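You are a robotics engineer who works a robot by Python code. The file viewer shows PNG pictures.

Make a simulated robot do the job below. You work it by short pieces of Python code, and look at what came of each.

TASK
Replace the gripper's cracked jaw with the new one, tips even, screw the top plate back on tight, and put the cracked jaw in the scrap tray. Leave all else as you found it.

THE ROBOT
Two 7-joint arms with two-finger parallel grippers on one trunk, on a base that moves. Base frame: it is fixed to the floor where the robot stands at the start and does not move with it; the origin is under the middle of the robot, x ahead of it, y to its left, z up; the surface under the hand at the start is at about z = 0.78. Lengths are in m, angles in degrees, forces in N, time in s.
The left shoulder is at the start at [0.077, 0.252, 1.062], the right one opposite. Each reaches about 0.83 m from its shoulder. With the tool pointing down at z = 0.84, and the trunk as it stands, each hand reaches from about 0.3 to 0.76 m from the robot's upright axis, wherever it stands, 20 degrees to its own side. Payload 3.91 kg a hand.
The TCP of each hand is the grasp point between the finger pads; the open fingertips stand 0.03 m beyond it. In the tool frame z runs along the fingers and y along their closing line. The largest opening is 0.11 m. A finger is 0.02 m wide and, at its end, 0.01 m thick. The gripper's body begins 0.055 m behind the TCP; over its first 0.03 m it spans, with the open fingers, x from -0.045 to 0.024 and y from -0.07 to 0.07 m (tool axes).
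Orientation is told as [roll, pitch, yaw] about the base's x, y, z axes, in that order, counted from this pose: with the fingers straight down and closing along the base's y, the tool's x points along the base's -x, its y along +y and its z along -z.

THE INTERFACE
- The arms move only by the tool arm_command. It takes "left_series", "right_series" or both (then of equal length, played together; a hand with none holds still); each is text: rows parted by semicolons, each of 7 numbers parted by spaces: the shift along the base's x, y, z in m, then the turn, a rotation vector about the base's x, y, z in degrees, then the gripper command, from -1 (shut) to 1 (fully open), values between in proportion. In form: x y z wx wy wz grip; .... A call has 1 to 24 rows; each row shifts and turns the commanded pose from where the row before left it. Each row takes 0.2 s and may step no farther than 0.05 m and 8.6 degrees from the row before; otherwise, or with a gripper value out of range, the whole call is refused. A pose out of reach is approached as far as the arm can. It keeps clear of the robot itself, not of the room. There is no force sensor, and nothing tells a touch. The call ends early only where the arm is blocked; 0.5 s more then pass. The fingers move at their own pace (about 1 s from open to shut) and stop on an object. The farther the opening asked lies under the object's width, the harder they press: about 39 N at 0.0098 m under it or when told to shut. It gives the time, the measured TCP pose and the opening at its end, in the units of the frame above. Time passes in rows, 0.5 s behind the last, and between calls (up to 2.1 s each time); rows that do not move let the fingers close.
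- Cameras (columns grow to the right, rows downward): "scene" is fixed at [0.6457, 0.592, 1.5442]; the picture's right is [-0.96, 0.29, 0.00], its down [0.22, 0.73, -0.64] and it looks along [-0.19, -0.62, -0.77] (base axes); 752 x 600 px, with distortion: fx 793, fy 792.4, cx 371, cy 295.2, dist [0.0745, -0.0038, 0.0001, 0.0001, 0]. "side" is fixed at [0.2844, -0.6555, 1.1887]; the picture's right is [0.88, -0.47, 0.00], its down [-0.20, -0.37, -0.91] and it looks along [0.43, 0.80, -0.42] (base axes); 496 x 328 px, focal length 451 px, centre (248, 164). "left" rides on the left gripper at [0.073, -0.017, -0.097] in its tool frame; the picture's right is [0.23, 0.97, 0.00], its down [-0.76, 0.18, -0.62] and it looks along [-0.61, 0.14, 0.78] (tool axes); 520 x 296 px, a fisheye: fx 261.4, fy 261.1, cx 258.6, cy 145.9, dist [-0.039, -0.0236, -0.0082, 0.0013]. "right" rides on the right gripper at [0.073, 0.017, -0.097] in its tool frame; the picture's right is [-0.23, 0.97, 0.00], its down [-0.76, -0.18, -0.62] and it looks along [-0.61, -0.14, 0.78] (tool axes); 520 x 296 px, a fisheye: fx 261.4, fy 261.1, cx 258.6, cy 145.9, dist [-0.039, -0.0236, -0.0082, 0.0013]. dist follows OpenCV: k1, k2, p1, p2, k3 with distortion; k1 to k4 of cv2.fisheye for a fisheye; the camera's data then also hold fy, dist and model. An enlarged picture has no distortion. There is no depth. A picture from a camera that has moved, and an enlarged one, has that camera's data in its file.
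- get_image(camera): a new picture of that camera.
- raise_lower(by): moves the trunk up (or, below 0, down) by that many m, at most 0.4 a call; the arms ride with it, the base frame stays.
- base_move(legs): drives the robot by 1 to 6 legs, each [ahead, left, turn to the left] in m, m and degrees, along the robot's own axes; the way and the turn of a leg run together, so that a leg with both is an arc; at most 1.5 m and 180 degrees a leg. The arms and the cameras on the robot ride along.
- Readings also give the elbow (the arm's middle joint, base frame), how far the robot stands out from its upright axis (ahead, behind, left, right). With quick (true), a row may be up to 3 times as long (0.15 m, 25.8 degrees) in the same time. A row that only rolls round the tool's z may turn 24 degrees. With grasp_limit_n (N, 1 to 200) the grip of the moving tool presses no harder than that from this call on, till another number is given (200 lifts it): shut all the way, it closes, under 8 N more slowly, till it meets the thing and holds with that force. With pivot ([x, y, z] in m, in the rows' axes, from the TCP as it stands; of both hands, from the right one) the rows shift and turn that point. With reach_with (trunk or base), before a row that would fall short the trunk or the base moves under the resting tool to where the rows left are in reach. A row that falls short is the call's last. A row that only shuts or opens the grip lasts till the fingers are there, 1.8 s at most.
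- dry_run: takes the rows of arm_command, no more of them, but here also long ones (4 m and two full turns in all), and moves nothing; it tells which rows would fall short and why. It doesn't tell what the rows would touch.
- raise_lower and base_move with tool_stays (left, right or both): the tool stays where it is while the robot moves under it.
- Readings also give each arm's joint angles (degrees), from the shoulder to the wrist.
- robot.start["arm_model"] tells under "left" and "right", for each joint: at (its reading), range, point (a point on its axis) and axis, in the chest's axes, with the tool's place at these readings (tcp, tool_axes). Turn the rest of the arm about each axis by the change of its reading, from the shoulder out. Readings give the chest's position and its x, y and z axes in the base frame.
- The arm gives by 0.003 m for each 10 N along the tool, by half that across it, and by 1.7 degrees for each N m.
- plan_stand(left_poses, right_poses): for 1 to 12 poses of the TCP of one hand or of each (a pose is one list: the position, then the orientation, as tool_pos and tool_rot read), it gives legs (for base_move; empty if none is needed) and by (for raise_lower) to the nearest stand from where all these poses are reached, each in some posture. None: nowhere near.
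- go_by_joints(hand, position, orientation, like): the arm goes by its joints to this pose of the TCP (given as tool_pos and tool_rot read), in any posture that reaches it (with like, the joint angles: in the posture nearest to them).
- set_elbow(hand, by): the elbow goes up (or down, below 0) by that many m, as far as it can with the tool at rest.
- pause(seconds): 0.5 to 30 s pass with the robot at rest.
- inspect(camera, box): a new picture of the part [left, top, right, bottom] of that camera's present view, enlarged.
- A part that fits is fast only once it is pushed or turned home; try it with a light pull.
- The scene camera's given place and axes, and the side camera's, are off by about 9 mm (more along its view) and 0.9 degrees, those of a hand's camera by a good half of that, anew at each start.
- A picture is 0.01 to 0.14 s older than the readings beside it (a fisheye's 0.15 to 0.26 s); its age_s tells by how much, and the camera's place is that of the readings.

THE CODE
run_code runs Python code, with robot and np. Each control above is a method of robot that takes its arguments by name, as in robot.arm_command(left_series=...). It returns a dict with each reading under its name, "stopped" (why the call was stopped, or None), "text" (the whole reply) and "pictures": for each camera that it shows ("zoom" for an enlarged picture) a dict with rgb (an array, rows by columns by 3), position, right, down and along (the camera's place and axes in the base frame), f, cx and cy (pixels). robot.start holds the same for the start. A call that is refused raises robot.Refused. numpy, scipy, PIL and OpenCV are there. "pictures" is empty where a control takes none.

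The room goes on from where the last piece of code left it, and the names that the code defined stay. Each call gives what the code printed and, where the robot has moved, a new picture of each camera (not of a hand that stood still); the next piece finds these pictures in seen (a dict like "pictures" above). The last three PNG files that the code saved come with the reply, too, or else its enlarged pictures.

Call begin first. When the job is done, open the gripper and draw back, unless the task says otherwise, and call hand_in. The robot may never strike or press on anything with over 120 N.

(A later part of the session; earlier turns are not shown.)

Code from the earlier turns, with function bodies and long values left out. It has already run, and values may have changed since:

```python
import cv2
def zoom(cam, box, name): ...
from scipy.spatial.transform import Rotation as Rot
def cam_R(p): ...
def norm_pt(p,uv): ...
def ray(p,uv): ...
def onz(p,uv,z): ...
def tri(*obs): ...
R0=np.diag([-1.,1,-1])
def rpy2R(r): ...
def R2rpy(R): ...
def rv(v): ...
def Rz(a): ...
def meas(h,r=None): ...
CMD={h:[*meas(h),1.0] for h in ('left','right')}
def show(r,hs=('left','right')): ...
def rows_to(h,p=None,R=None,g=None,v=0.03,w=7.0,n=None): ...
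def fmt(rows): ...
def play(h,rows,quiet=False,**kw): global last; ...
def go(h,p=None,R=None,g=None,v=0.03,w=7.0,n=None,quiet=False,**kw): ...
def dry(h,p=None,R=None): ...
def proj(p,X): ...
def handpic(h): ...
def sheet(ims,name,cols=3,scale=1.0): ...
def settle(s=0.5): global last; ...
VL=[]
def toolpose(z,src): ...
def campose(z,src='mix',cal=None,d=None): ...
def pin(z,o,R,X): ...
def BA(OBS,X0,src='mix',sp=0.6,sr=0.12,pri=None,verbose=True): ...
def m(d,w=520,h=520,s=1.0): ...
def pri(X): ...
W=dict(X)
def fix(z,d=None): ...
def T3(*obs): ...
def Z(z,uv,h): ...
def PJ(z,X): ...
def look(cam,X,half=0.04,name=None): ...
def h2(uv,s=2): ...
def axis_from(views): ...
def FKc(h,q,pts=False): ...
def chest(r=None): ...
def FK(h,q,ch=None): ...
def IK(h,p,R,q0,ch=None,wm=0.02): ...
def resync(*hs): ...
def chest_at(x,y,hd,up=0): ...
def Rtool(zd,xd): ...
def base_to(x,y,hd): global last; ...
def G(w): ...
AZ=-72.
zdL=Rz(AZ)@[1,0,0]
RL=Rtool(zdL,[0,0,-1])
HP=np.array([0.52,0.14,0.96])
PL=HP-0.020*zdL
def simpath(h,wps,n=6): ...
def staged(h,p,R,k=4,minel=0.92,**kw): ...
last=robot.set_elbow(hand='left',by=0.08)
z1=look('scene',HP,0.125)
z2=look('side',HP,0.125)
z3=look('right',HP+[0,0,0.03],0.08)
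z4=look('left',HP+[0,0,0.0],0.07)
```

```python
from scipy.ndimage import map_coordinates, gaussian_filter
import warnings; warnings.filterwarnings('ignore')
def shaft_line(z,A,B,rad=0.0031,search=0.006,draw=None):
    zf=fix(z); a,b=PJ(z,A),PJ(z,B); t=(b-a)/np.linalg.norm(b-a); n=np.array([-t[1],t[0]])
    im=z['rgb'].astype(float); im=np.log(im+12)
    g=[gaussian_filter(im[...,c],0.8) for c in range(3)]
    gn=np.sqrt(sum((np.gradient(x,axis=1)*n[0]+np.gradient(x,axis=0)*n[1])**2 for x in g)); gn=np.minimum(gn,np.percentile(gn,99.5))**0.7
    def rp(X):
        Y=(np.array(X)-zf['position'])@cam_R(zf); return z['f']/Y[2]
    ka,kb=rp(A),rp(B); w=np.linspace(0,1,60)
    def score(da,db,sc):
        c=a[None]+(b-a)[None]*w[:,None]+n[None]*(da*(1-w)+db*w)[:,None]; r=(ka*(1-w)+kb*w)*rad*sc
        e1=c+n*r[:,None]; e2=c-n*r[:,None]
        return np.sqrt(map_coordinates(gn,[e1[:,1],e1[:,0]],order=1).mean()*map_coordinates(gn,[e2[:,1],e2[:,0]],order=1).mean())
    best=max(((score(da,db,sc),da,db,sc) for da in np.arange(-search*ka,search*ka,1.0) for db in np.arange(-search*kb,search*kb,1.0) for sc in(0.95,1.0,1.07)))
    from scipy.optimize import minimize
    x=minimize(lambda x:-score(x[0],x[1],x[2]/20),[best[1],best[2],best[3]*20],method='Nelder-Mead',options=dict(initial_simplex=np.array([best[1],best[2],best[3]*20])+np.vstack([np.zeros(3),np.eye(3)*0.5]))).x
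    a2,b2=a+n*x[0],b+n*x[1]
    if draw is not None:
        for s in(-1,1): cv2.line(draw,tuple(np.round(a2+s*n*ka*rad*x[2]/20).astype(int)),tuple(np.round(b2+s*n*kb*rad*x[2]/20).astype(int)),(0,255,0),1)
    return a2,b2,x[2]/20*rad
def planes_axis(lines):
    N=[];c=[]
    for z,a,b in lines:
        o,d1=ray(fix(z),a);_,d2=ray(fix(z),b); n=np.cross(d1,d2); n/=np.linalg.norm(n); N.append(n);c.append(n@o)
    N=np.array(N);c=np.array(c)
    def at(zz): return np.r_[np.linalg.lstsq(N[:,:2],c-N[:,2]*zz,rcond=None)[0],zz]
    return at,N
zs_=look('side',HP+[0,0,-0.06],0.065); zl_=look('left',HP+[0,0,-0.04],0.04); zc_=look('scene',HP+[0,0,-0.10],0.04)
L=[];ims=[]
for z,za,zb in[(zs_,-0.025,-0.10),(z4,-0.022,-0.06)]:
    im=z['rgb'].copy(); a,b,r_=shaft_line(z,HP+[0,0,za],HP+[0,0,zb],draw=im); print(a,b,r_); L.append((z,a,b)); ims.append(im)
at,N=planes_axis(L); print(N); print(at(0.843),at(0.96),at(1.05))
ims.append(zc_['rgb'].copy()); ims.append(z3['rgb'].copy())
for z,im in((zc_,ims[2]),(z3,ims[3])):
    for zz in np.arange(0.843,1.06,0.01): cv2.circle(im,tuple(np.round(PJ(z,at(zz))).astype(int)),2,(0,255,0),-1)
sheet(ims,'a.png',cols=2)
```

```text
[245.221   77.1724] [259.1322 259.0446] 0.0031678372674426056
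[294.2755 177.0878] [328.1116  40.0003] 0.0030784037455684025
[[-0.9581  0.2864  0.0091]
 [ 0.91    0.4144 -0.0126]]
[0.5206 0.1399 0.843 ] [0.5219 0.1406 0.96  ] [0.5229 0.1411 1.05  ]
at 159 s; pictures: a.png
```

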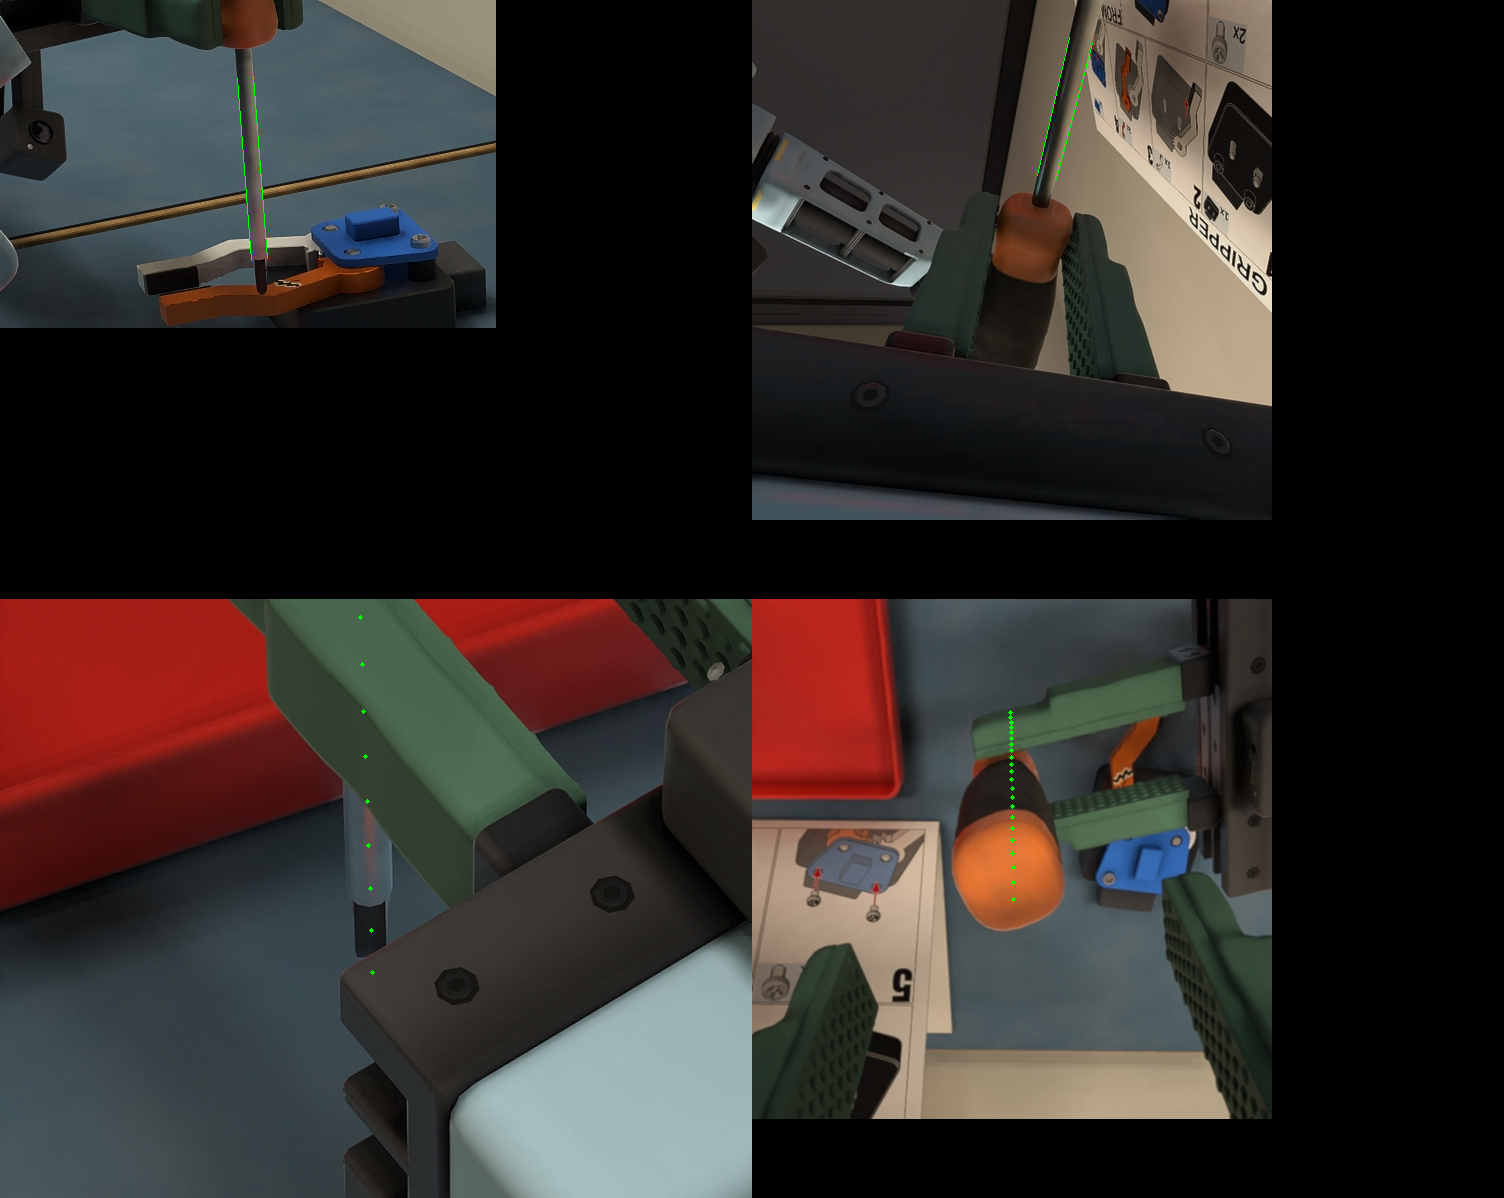

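```python
up=at(1.05)-at(0.843); up/=np.linalg.norm(up)
RR=Rtool(-up,Rz(18)@[-1,0,0]); PR=at(1.008); print(PR,R2rpy(RR))
go('right',at(1.09),RR,g=G(0.056)); settle(); show(last,('right',))
go('right',PR,RR,v=0.012); settle(); show(last,('right',))
z1=look('scene',HP+[0,0,0.04],0.06); z2=look('side',HP+[0,0,0.03],0.07); z3=look('right',HP+[0,0,0.03],0.05); z4=look('left',HP+[0,0,0.02],0.06)
sheet([z1,z2,z3,z4],'a.png',cols=2); print(toolpose(z3,'pic')[0],R2rpy(toolpose(z3,'pic')[1]))
```

```text
[0.5224 0.1409 1.008 ] [-0.1147  0.7124 17.9986]
  right [0.5238, 0.1433, 1.0904] [-0.3, 1.0, 18.0] open 0.0556 q [150.3, 16.2, -84.2, 96.5, 119.4, -100.0, 84.8] cmd [0.5233 0.1413 1.09  ] [-0.1  0.7 18. ]
  right [0.524, 0.1433, 1.0903] [-0.3, 1.0, 18.0] open 0.0556 q [150.3, 16.2, -84.2, 96.5, 119.4, -100.0, 84.8] cmd [0.5233 0.1413 1.09  ] [-0.1  0.7 18. ]
  right [0.5222, 0.1413, 1.0072] [-0.3, 1.0, 18.0] open 0.0556 q [143.5, 18.0, -89.1, 105.3, 112.2, -92.0, 88.5] cmd [0.5224 0.1409 1.008 ] [-0.1  0.7 18. ]
  right [0.5221, 0.1414, 1.0077] [-0.3, 1.0, 18.0] open 0.0556 q [143.5, 18.0, -89.1, 105.3, 112.2, -92.0, 88.5] cmd [0.5224 0.1409 1.008 ] [-0.1  0.7 18. ]
[0.522  0.1398 1.0076] [-0.2841  0.9034 17.9825]
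at 162 s; pictures: scene, right, side, a.png
```

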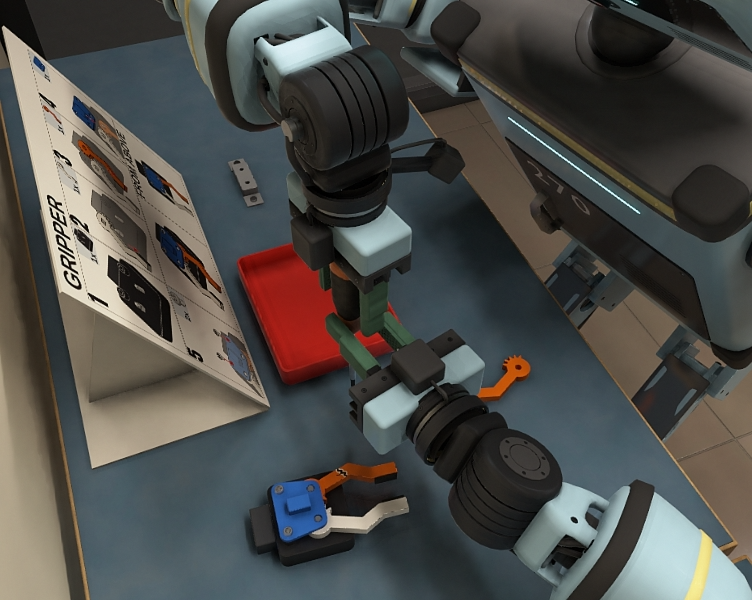

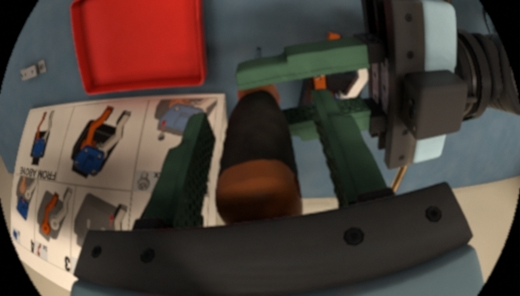

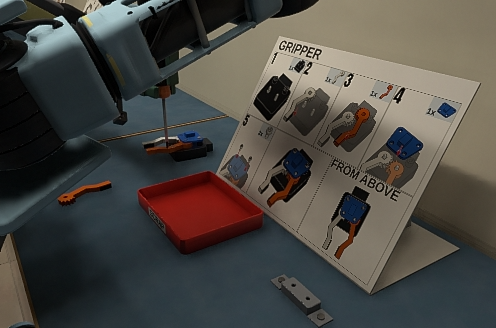

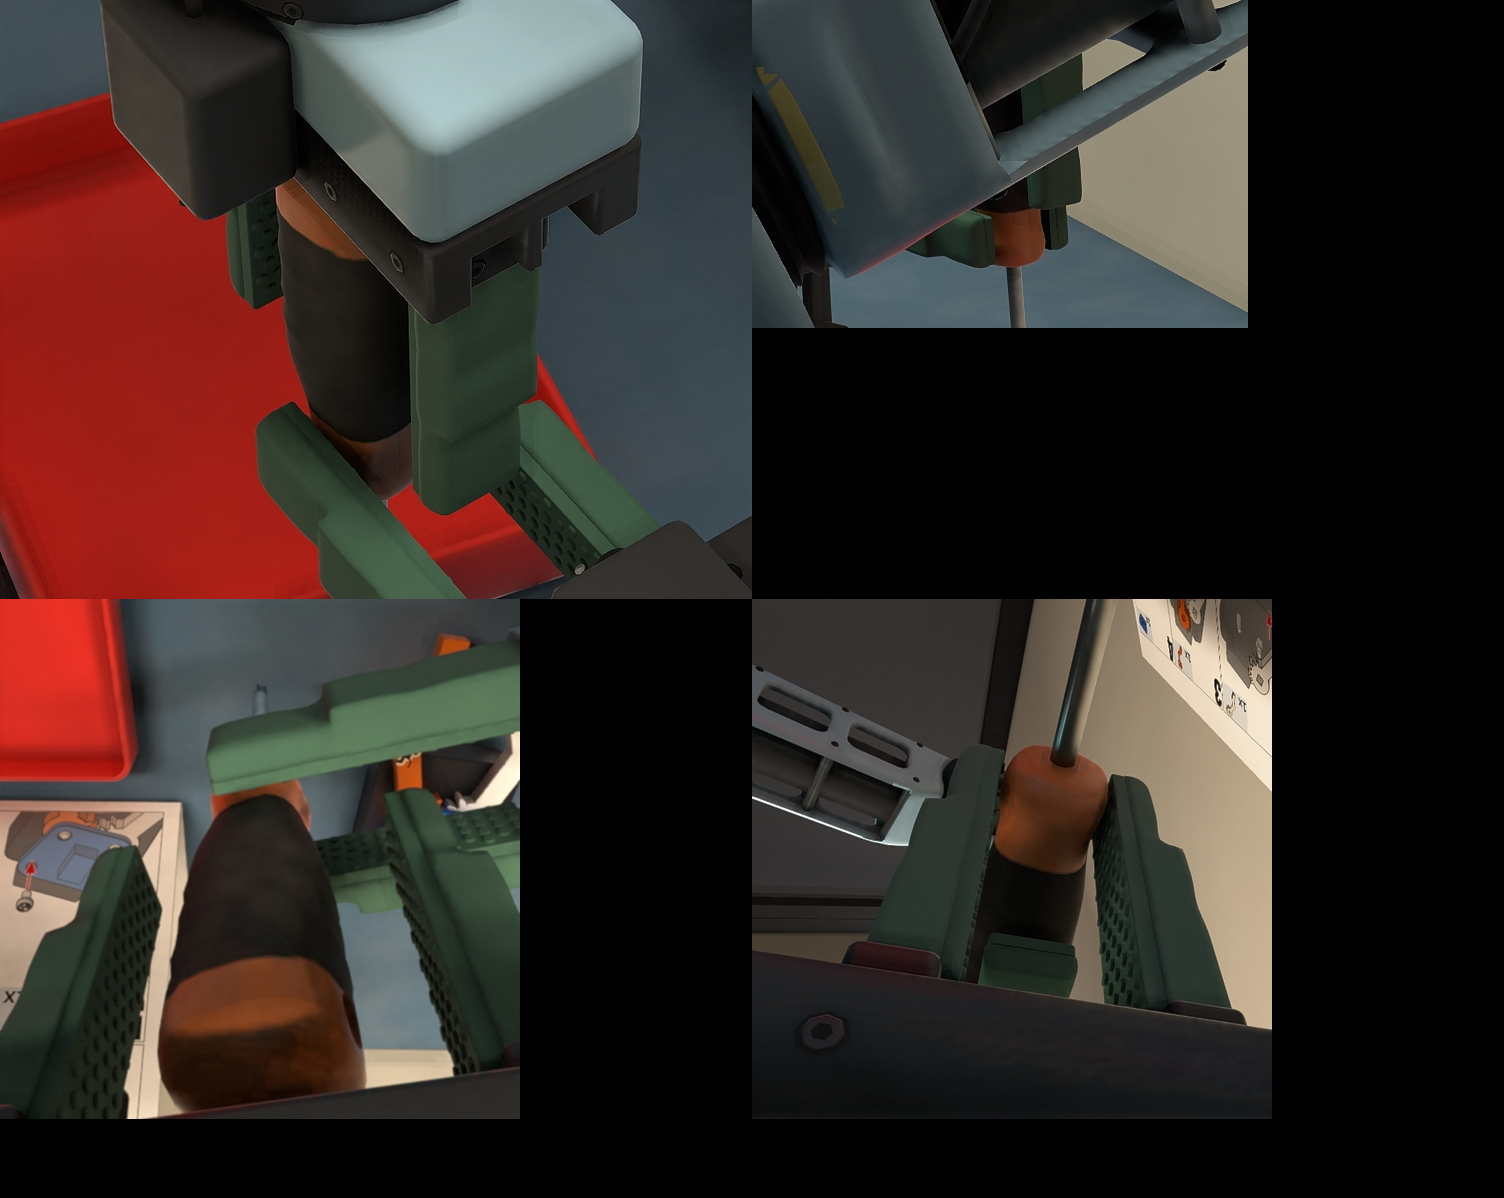

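```python
go('right',R=rv(Rz(18)@[0.1,-0.22,0])@CMD['right'][1]); settle()
go('right',g=-1,grasp_limit_n=15); settle(1.0); show(last)
go('right',g=-1,grasp_limit_n=200,n=3); settle(); show(last)
HAND=dict(L=(CMD['left'][0].copy(),CMD['left'][1].copy()),R=(CMD['right'][0].copy(),CMD['right'][1].copy()),mL=meas('left'),mR=meas('right'))
assert 0.025<last['right_opening']<0.04
go('left',g=G(0.06)); settle(); show(last)
go('left',CMD['left'][0]-zdL*0.07,v=0.015); settle(); print(last['left_elbow'])
zs_=look('side',HP+[0,0,-0.06],0.065); zl_=look('left',HP+[0,0,0.0],0.08); zc_=look('scene',HP+[0,0,-0.05],0.05); zr_=look('right',at(0.86),0.03)
sheet([zc_,zs_,zl_,zr_],'a.png',cols=2)
```

```text
right [0.5229, 0.1412, 1.0072] [-0.3, 1.0, 18.0] open 0.0556 q [143.5, 18.0, -89.1, 105.2, 112.2, -92.1, 88.3] cmd [0.5224 0.1409 1.008 ] [-0.   0.5 18. ]
  right [0.5226, 0.1411, 1.007] [-0.1, 0.7, 18.0] open 0.0291 q [143.4, 18.2, -89.0, 105.5, 112.0, -91.9, 88.5] cmd [0.5224 0.1409 1.008 ] [-0.   0.5 18. ]
  left [0.5162, 0.1606, 0.9611] [-135.9, -89.6, 64.1] open 0.0264 q [87.3, 45.1, -67.8, 122.6, 133.6, -21.6, -64.4] cmd [0.5138 0.159  0.96  ] [-72. -90.   0.]
  right [0.5227, 0.141, 1.007] [-0.1, 0.7, 18.0] open 0.0291 q [143.4, 18.2, -89.0, 105.5, 112.0, -91.9, 88.5] cmd [0.5224 0.1409 1.008 ] [-0.   0.5 18. ]
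  right [0.5227, 0.141, 1.007] [-0.1, 0.7, 18.0] open 0.029 q [143.4, 18.2, -89.0, 105.5, 112.0, -91.9, 88.5] cmd [0.5224 0.1409 1.008 ] [-0.   0.5 18. ]
  left [0.5163, 0.1606, 0.9611] [-136.1, -89.7, 64.1] open 0.0264 q [87.3, 45.1, -67.8, 122.6, 133.6, -21.5, -64.4] cmd [0.5138 0.159  0.96  ] [-72. -90.   0.]
  right [0.5227, 0.141, 1.007] [-0.1, 0.7, 18.0] open 0.029 q [143.4, 18.2, -89.0, 105.5, 112.0, -91.9, 88.5] cmd [0.5224 0.1409 1.008 ] [-0.   0.5 18. ]
  left [0.5163, 0.1606, 0.9611] [-136.9, -89.7, 65.0] open 0.0605 q [87.3, 45.1, -67.8, 122.6, 133.6, -21.5, -64.4] cmd [0.5138 0.159  0.96  ] [-72. -90.   0.]
  left [0.5163, 0.1606, 0.961] [-135.0, -89.7, 63.0] open 0.0605 q [87.3, 45.1, -67.8, 122.6, 133.6, -21.5, -64.4] cmd [0.5138 0.159  0.96  ] [-72. -90.   0.]
  right [0.5217, 0.1405, 1.0069] [-0.1, 0.7, 18.0] open 0.029 q [143.4, 18.2, -89.0, 105.5, 111.9, -91.9, 88.5] cmd [0.5224 0.1409 1.008 ] [-0.   0.5 18. ]
  left [0.492, 0.2248, 0.9613] [-135.3, -89.7, 63.7] open 0.0605 q [78.6, 54.7, -56.6, 123.9, 142.7, -31.5, -72.3] cmd [0.4922 0.2256 0.96  ] [-72. -90.   0.]
[0.1856, 0.5884, 0.922]
at 170 s; pictures: scene, right, left, side, a.png
```

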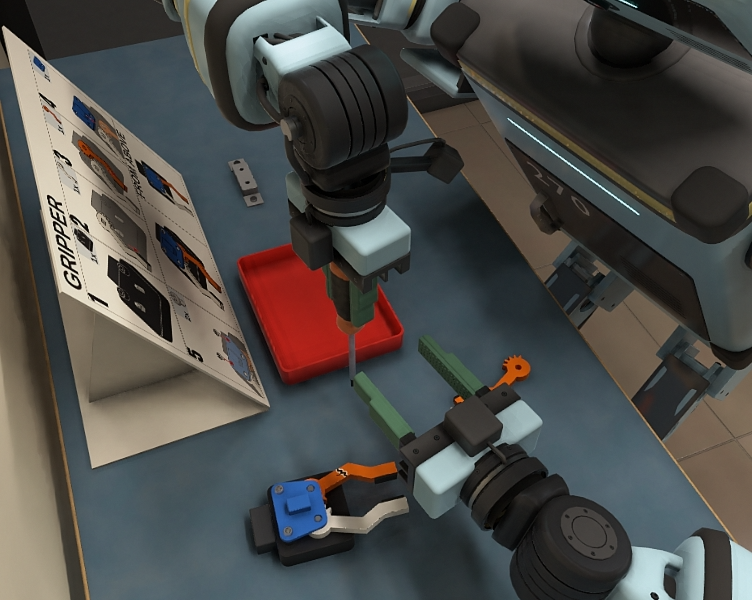

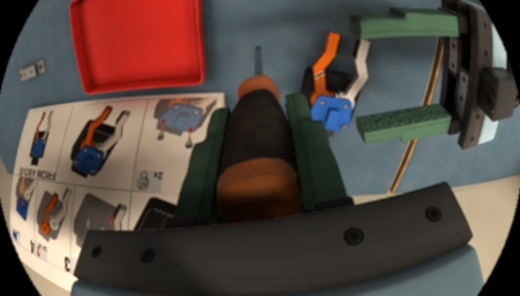

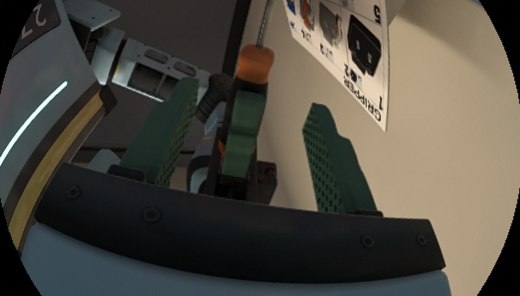

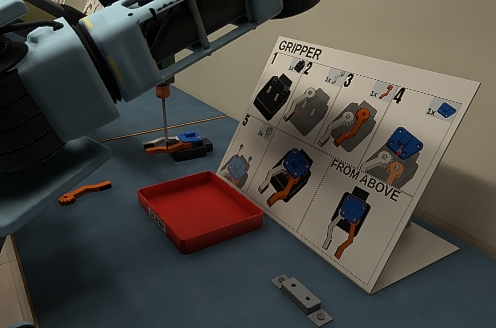

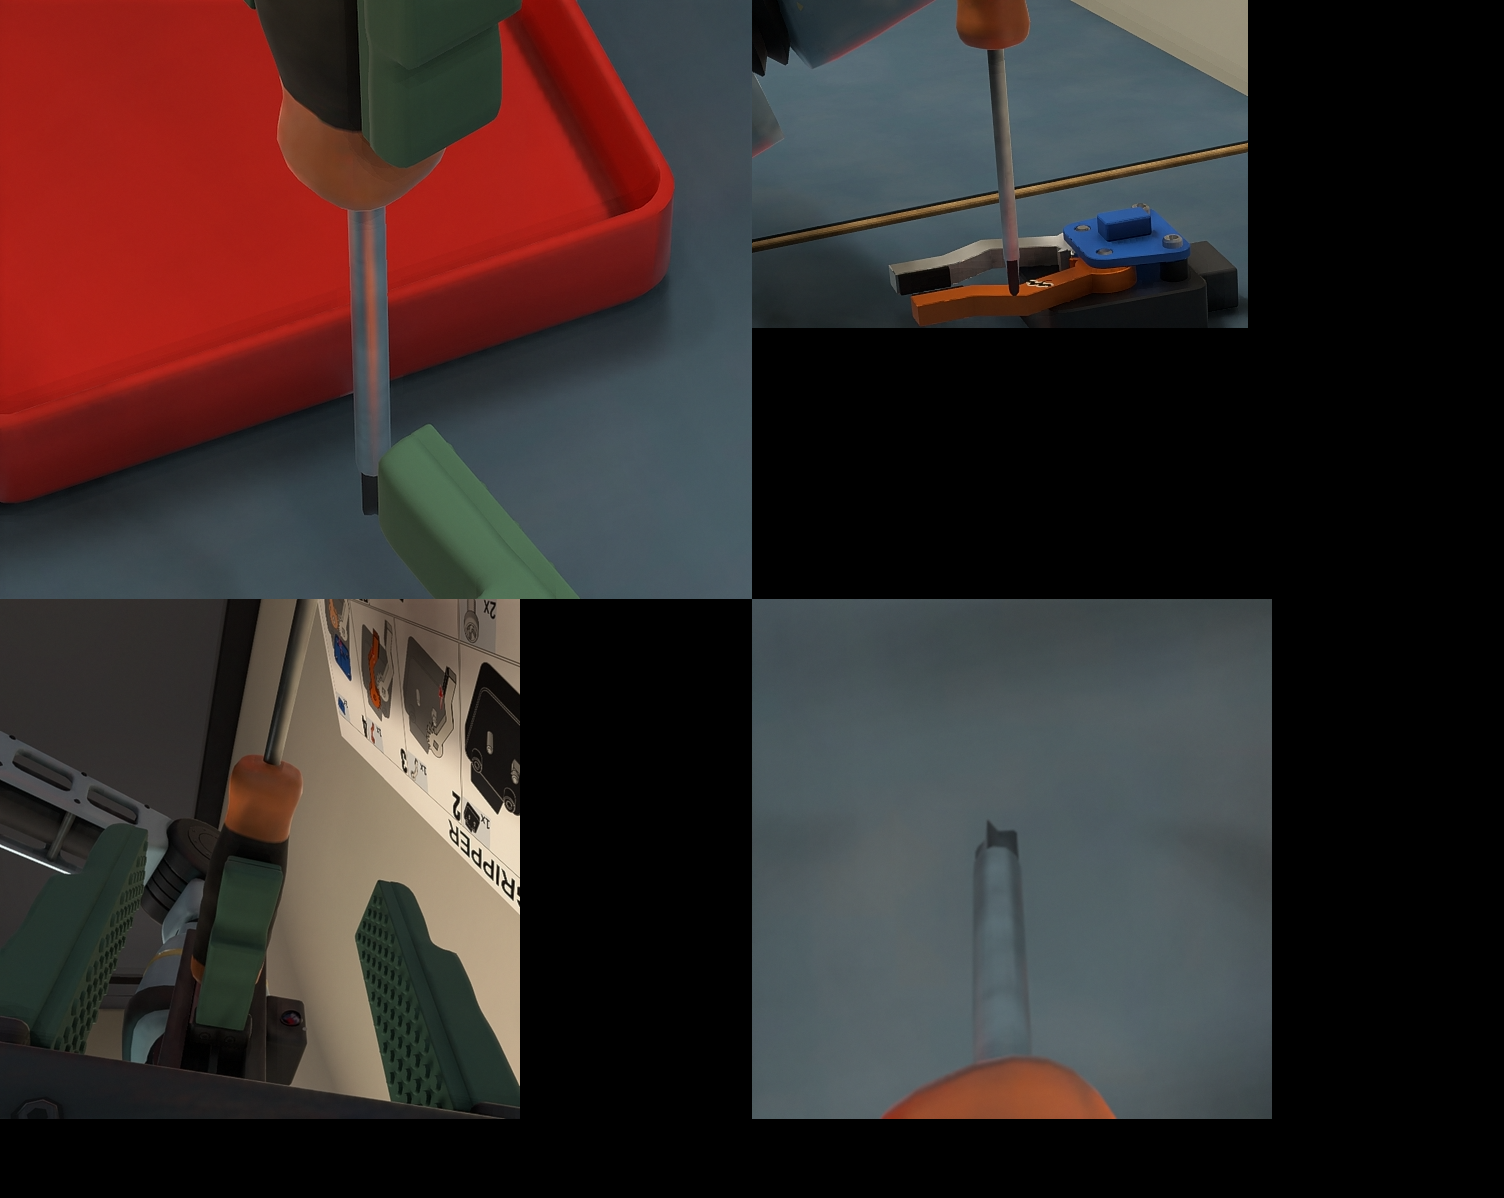

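```python
go('right',[0.522,0.14,1.105],[0,0,18]); 
go('left',np.array([0.522,0.14,0.935])-0.045*zdL,g=1,v=0.015); print(last['left_elbow']); settle()
TIPT=np.array([0,0,0.166])
def tipnow(): 
    t,Rt=meas('right'); return t+Rt@TIPT
SP=[]
for yaw in(18,63,108,153,198,243,288):
    go('right',R=Rz(yaw)@R0,quiet=True,w=8.5); settle(0.6); show(last,('right',))
    SP.append(dict(yaw=yaw,l=look('left',tipnow()+[0,0,0.008],0.02),s=look('scene',tipnow()+[0,0,0.02],0.03),r=look('right',tipnow(),0.02)))
sheet([s['l'] for s in SP],'a.png',cols=4); sheet([s['s'] for s in SP],'b.png',cols=4,scale=0.5)
```

```text
right [0.5223, 0.1391, 1.1044] [-0.3, 0.4, 18.0] open 0.029 q [151.6, 16.3, -83.0, 95.8, 120.2, -101.5, 84.9] cmd [0.522 0.14  1.105] [ 0.  0. 18.]
  left [0.5098, 0.183, 0.9346] [-137.7, -89.6, 65.8] open 0.1102 q [80.4, 47.4, -63.4, 121.2, 137.3, -26.4, -71.8] cmd [0.5081 0.1828 0.935 ] [-72. -90.   0.]
[0.2187, 0.567, 0.9029]
  right [0.5222, 0.1391, 1.1041] [-0.3, 0.4, 18.0] open 0.029 q [151.4, 16.4, -83.1, 96.0, 120.1, -101.3, 84.9] cmd [0.522 0.14  1.105] [ 0.  0. 18.]
  right [0.5217, 0.1399, 1.1041] [-0.1, -0.2, 62.7] open 0.029 q [146.2, 15.6, -76.9, 96.2, 115.7, -105.6, 42.8] cmd [0.522 0.14  1.105] [ 0.  0. 63.]
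  right [0.5236, 0.1411, 1.1039] [0.0, -0.2, 107.7] open 0.029 q [146.8, 15.6, -77.2, 95.9, 116.2, -105.3, -2.4] cmd [0.522 0.14  1.105] [  0.   0. 108.]
  right [0.5218, 0.1397, 1.104] [-0.1, 0.0, 152.8] open 0.029 q [146.5, 15.6, -76.8, 96.1, 116.0, -105.6, -47.3] cmd [0.522 0.14  1.105] [  0.   0. 153.]
  right [0.5231, 0.1405, 1.1028] [-0.1, 0.0, -162.1] open 0.029 q [146.6, 15.6, -77.5, 96.0, 116.1, -105.1, -92.8] cmd [0.522 0.14  1.105] [   0.    0. -162.]
  right [0.5231, 0.1404, 1.1022] [-0.1, 0.0, -117.3] open 0.029 q [146.8, 15.6, -77.8, 96.1, 116.3, -104.9, -137.5] cmd [0.522 0.14  1.105] [   0.    0. -117.]
  right [0.5219, 0.1385, 1.105] [0.0, 0.2, -77.7] open 0.029 q [137.4, 12.8, -65.9, 96.3, 109.2, -114.4, -172.8] cmd [0.522 0.14  1.105] [  0.   0. -72.]
at 188 s; pictures: scene, right, left, side, b.png
```

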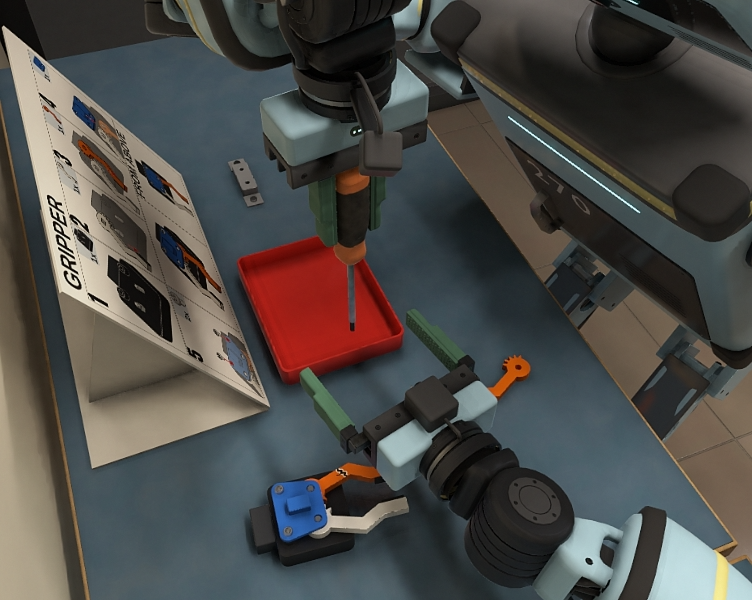

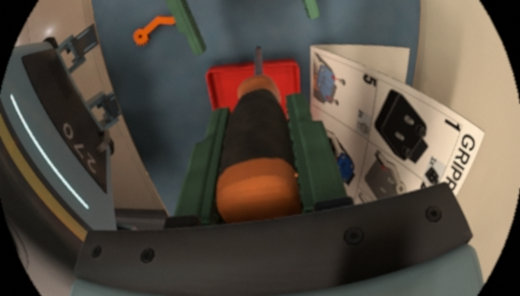

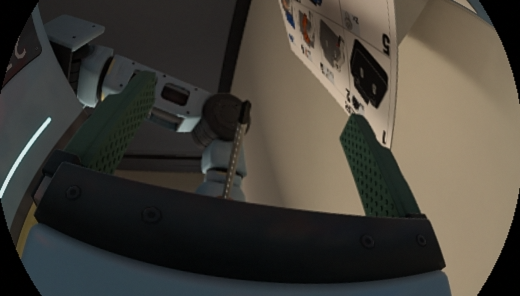

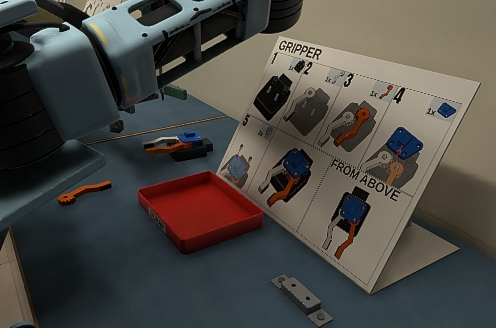

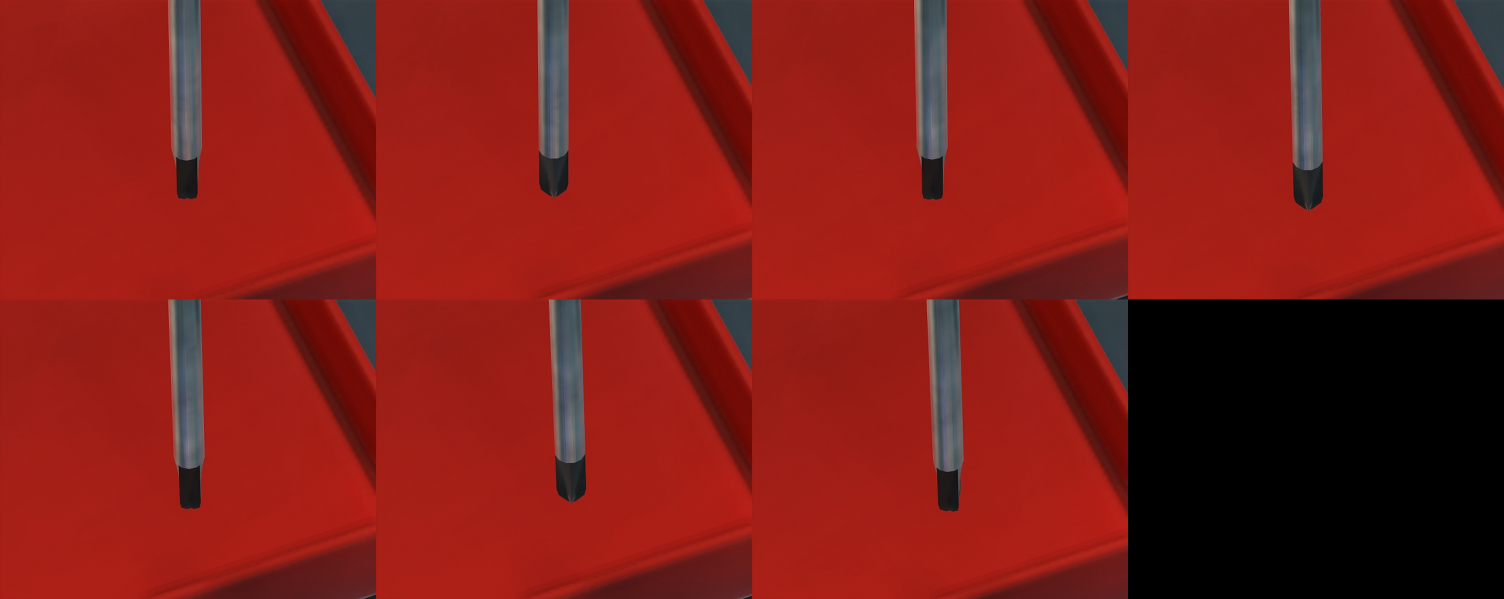

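```python
go('right',R=Rz(198)@R0,w=8.5); settle(); show(last,('right',))
def gam(z,g=0.6): 
    im=z['rgb'] if isinstance(z,dict) else z
    return (np.clip((im/255.)**g,0,1)*255).astype(np.uint8)
sheet([gam(s['l'])[110:410,110:410] for s in SP],'a.png',cols=4,scale=1.25)
```

```text
right [0.5223, 0.1409, 1.1036] [-0.1, -0.1, -167.8] open 0.029 q [152.7, 16.5, -84.4, 95.9, 120.7, -100.0, -89.9] cmd [0.522 0.14  1.105] [   0.    0. -162.]
  right [0.5223, 0.1409, 1.1036] [-0.1, -0.1, -167.5] open 0.029 q [152.6, 16.5, -84.4, 95.9, 120.7, -100.0, -90.1] cmd [0.522 0.14  1.105] [   0.    0. -162.]
at 191 s; pictures: scene, right, side, a.png
```

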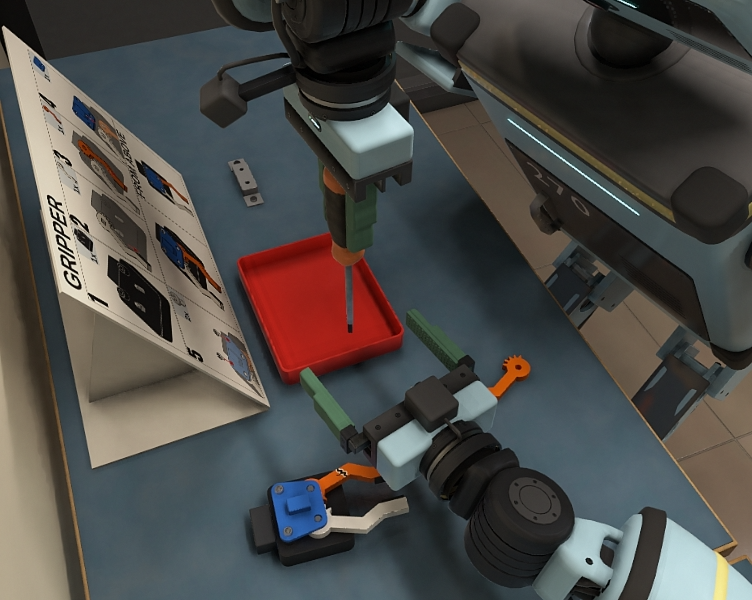

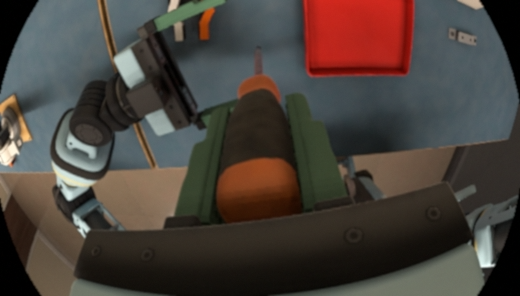

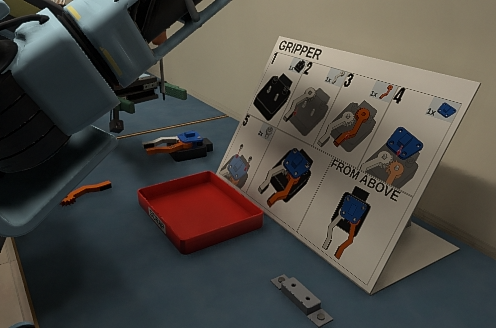

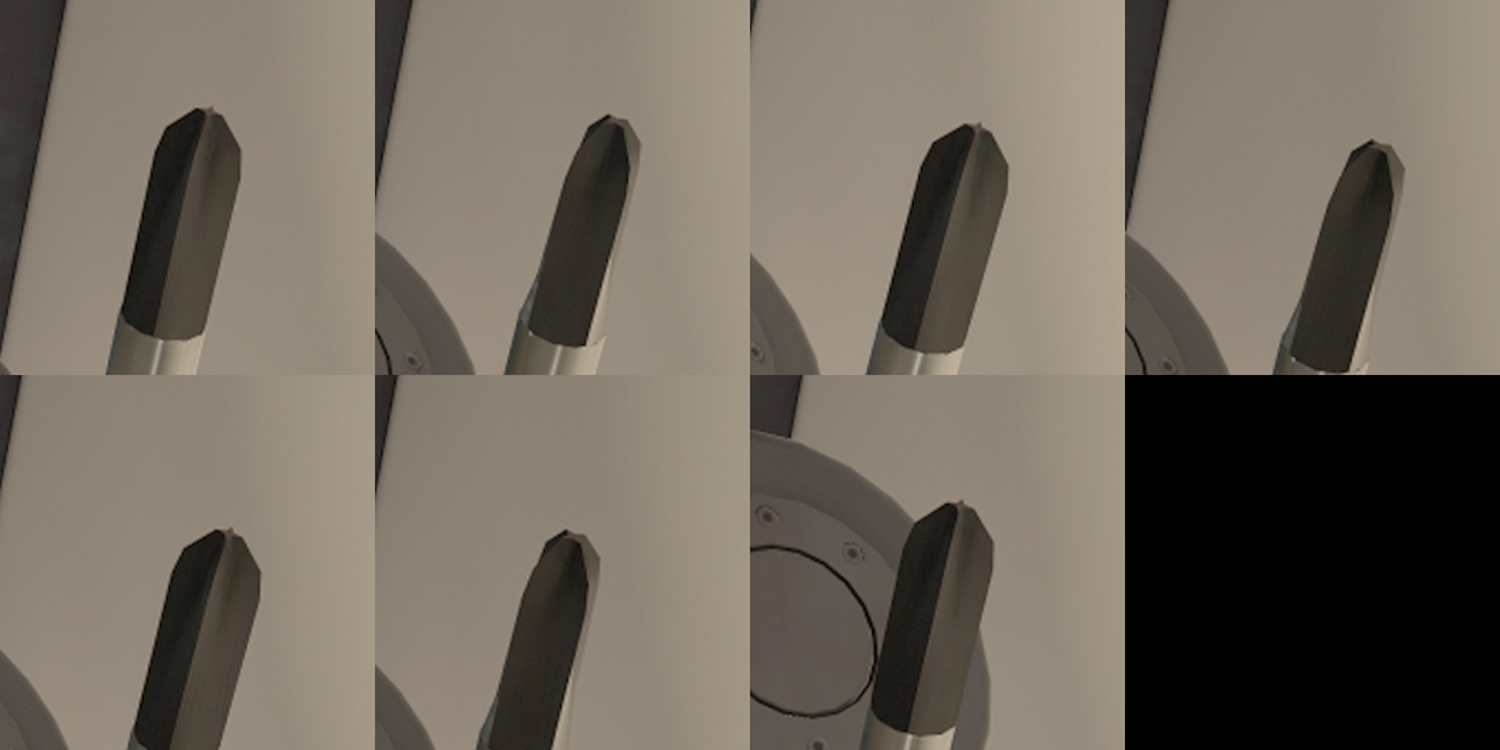

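```python
CMD['right'][1]=Rz(192.35)@R0
pk=[(208,110),(617,117),(976,125),(1378,144),(228,531),(572,534),(959,504)]
sc=[(187,196),(553,195),(932,197),(1308,208),(190,506),(571,500),(949,508)]
tt=[]
for s,a,b in zip(SP,pk,sc):
    ul=((a[0]%375+.5)/1.25-.5+110,(a[1]%375+.5)/1.25-.5+110)
    us=((b[0]%376+.5)*2-.5,(b[1]%299.5+.5)*2-.5)
    X,e=T3((s['l'],ul),(s['s'],us)); t,Rt=toolpose(s['r'],'mix')
    s['tip']=X; tt.append(Rt.T@(X-t)); print(s['yaw'],X,e,'tool',tt[-1],'world off',X-t-Rt@[0,0,0.165])
A=[];B=[]
for s in SP:
    t,Rt=toolpose(s['r'],'mix'); A.append(np.c_[Rt[:,:2],np.eye(3)]); B.append(s['tip']-t-Rt@[0,0,0.165])
print(np.linalg.lstsq(np.vstack(A),np.concatenate(B),rcond=None)[0]*1e3)
for s in SP[::2]:
    z=s['l']; zf=fix(z); o=zf['position']; X=s['tip']; caz=np.degrees(np.arctan2(o[1]-X[1],o[0]-X[0]))
    side=Rz(caz+90)@[1,0,0]; g=gaussian_filter(z['rgb'].astype(float).mean(2),0.6)
    xs=np.arange(-5,5.01,0.05)*1e-3
    prof=np.mean([map_coordinates(g,PJ(z,X+[0,0,h]+xs[:,None]*side)[:,::-1].T,order=1) for h in np.arange(0.006,0.0095,0.0005)],0)
    d=np.gradient(prof); l=xs[np.argmin(d[:70])]; r=xs[130+np.argmax(d[130:])]; mid=xs[75+np.argmax(np.abs(d[75:125]))]
    ang=np.degrees(np.arcsin((mid-(l+r)/2)/((r-l)/2))); yaw=R2rpy(toolpose(s['r'],'mix')[1])[2]
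    print(round(yaw,1),round(caz,1),l,r,mid,round(ang,1),'phase',round((caz+ang-yaw)%90,1))
```

```text
18 [0.5211 0.1357 0.941 ] [0.0, 0.0] tool [ 0.0008 -0.0014  0.1628] world off [-0.0003 -0.0016  0.0022]
63 [0.5245 0.1383 0.9416] [0.0001, 0.0001] tool [ 0.0003 -0.0025  0.1634] world off [ 0.0021 -0.0015  0.0016]
108 [0.5248 0.1404 0.9417] [0.0, 0.0] tool [ 0.001  -0.0019  0.1622] world off [ 0.0022 -0.0004  0.0028]
153 [0.5241 0.1409 0.9413] [0.0, 0.0] tool [ 0.0014 -0.0022  0.1631] world off [0.0022 0.0013 0.0019]
198 [0.5234 0.1426 0.9405] [0.0, 0.0] tool [ 0.0011 -0.0016  0.1627] world off [0.0006 0.0019 0.0023]
243 [0.5215 0.1417 0.941 ] [0.0, 0.0] tool [ 0.0011 -0.0014  0.162 ] world off [-0.0008  0.0016  0.003 ]
288 [0.5204 0.1408 0.9411] [0.0, 0.0] tool [ 0.0023 -0.0011  0.1636] world off [-0.0015  0.002   0.0014]
[ 1.1118 -1.6707  0.3643  0.308   2.1809]
18.0 112.2 -0.0032000000000000067 0.002799999999999972 0.00019999999999998152 7.7 phase 11.8
107.7 114.3 -0.003050000000000007 0.0029999999999999714 0.00019999999999998152 4.3 phase 10.9
-162.1 114.1 -0.003050000000000007 0.0029499999999999717 0.00019999999999998152 4.8 phase 11.0
-77.7 112.7 -0.0032000000000000067 0.0028499999999999723 -0.0001000000000000174 1.4 phase 11.8
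at 191 s; pictures: none, as the robot has not moved
```

```python
TIPT=np.array([0.0011,-0.0017,0.1628]); PH=11.3
go('left',[0.485,0.27,0.955],v=0.02,quiet=True); print(last['left_elbow'])
staged('left',[0.46,0.33,0.93],[0,-10,-60],4,minel=0.88)
go('left',[0.46,0.33,0.88],[0,-15,-25]); settle(); print(last['left_elbow'])
def topview(z,X,half=0.007,n=280,grid=False):
    # picture up = +x, picture left = +y  (a true view from above)
    a=np.linspace(half,-half,n); gx,gy=np.meshgrid(a,a,indexing='ij')
    P=np.stack([X[0]+gx,X[1]+gy,np.full_like(gx,X[2])],-1).reshape(-1,3); uv=PJ(z,P).reshape(n,n,2).astype(np.float32)
    return cv2.remap(z['rgb'],uv[...,0],uv[...,1],cv2.INTER_CUBIC)
def stretch(im,lo=1,hi=99.5):
    a,b=np.percentile(im,[lo,hi]); return np.clip((im.astype(float)-a)/(b-a)*255,0,255).astype(np.uint8)
zc=look('scene',(W['sR']+W['sL'])/2,0.036)
ims=[]
for k in('sR','sL'):
    for z in(zc,VL[0],VL[4],VL[5],VL[6]): ims.append(stretch(topview(z,W[k])))
sheet(ims,'a.png',cols=5)
```

```text
[0.1547, 0.5949, 0.9156]
   [86.8, 64.8, -56.8, 125.4, 126.9, -43.0, -50.2] [0.1575, 0.6128, 0.974]
   [102.2, 64.4, -64.7, 127.5, 110.6, -55.7, -27.8] [0.1752, 0.6168, 1.01]
   [111.8, 59.0, -68.4, 127.8, 101.3, -74.0, -12.7] [0.2112, 0.6114, 1.0307]
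   [120.4, 51.3, -75.2, 126.3, 97.1, -91.3, -3.0] [0.2553, 0.5959, 1.0544]
  left [0.4605, 0.3303, 0.9319] [0.1, -10.2, -59.9] open 0.1102 q [120.4, 51.3, -75.1, 126.3, 97.1, -91.3, -3.0] cmd [0.46 0.33 0.93] [ -0. -10. -60.]
  left [0.4593, 0.3312, 0.8809] [0.0, -15.0, -24.8] open 0.1102 q [113.5, 54.2, -77.9, 133.4, 80.8, -84.8, 35.1] cmd [0.46 0.33 0.88] [  0. -15. -25.]
[0.2372, 0.5989, 1.0236]
at 199 s; pictures: scene, left, side, a.png
```

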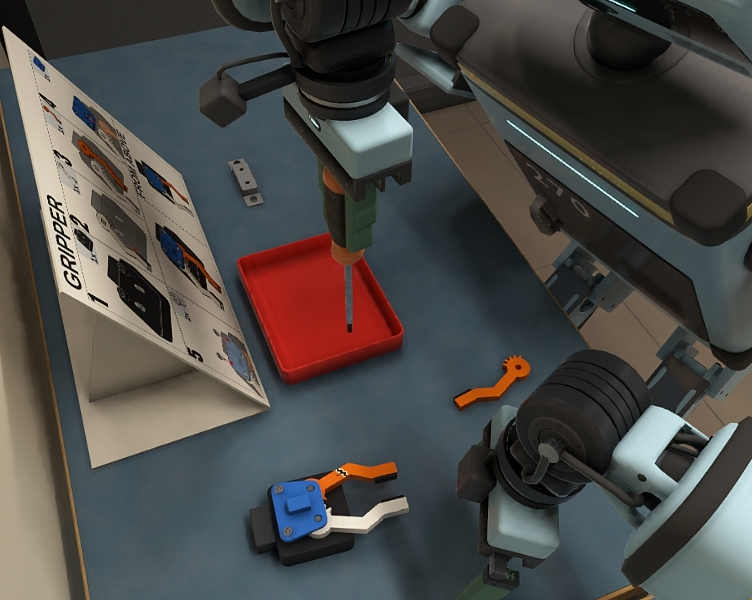

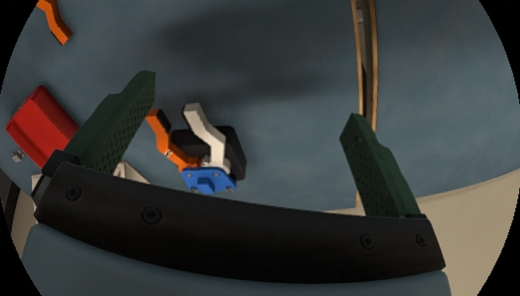

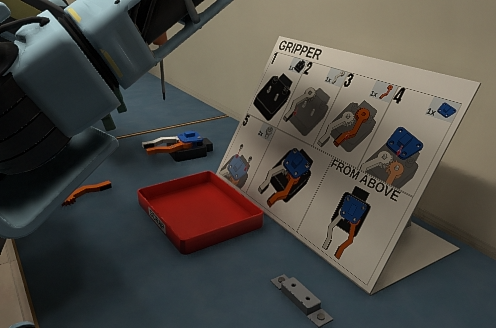

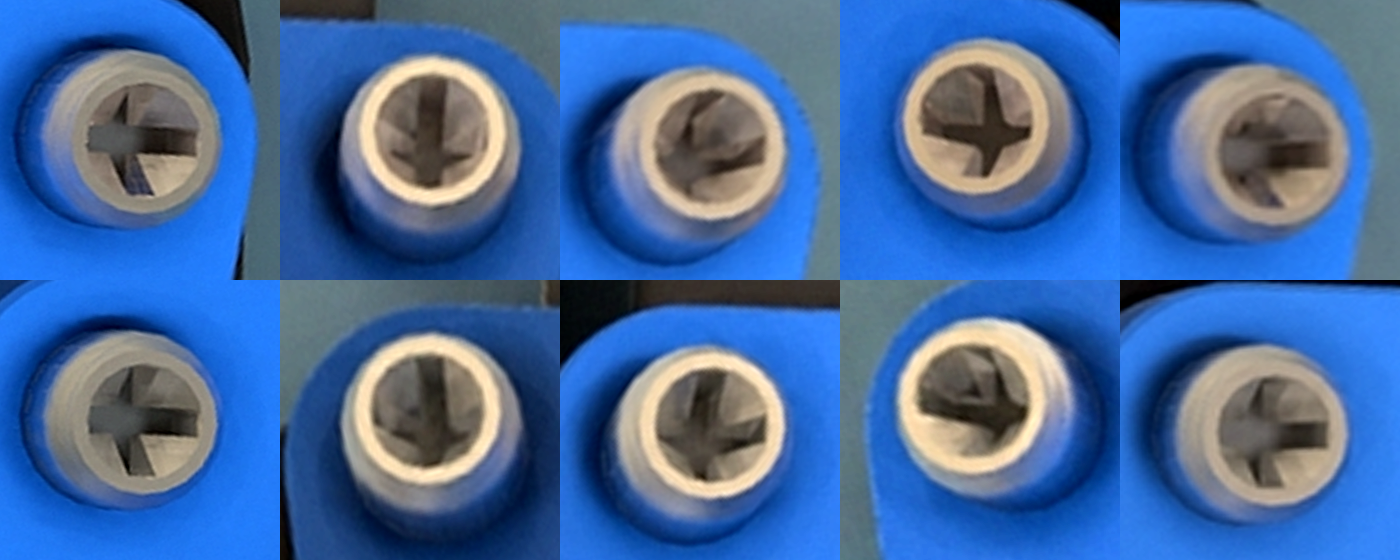

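```python
go('left',[0.48,0.32,0.87],[0,-30,-28],quiet=True); print(last['left_elbow'])
YAW=192.35
def drv_rows(tip=None,yaw=None,v=0.03,w=20,n=None):
    # rows that keep the tool upright and move the driver's tip in a straight line while it turns
    global YAW
    p0=CMD['right'][0].copy(); R=CMD['right'][1].copy(); t0=p0+R@TIPT
    tip=t0 if tip is None else np.array(tip,float); dy=0 if yaw is None else yaw-YAW
    if n is None: n=int(max(1,np.ceil(np.linalg.norm(tip-t0)/v-1e-9),np.ceil(abs(dy)/w-1e-9)))
    rows=[]; p=p0
    for i in range(1,n+1):
        Ri=Rz(dy*i/n)@R; pi=t0+(tip-t0)*i/n-Ri@TIPT
        rows.append(list(pi-p)+[0,0,dy/n,-1]); p=pi
    YAW+=dy
    return rows
def drv(tip=None,yaw=None,v=0.03,w=8.5,n=None,quiet=True,**kw):
    r=play('right',drv_rows(tip,yaw,v,w,n),quiet=quiet,**kw); return r
def ctip(): return CMD['right'][0]+CMD['right'][1]@TIPT
def st():
    print('   cmd tip',ctip(),'yaw',round(YAW,1),'| meas tip',tipnow(),last['right_tool_rot'],'q',last['right_joint angles'],last['right_opening'])
drv(yaw=60)
drv([0.58,0.20,0.88],yaw=-13.3,v=0.02); 
drv(W['sR']+[0,0,0.012],v=0.015); settle(); st(); print(last['right_elbow'])
def views(T,half=0.025):
    return dict(scene=look('scene',T,half*1.3),side=look('side',T,half*1.3),left=look('left',T,half))
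V=views(W['sR']+[0,0,0.015])
sheet([V['scene'],V['left'],V['side']],'a.png',cols=2)
```

```text
[0.2081, 0.6098, 1.0121]
   cmd tip [0.619  0.2177 0.8357] yaw -13.3 | meas tip [0.6179 0.2183 0.8342] [0.2, 0.1, -13.2] q [148.3, 4.1, -105.3, 73.6, 118.6, -85.4, 96.7] 0.029
[0.5599, -0.0857, 1.196]
at 207 s; pictures: scene, right, left, side, a.png
```

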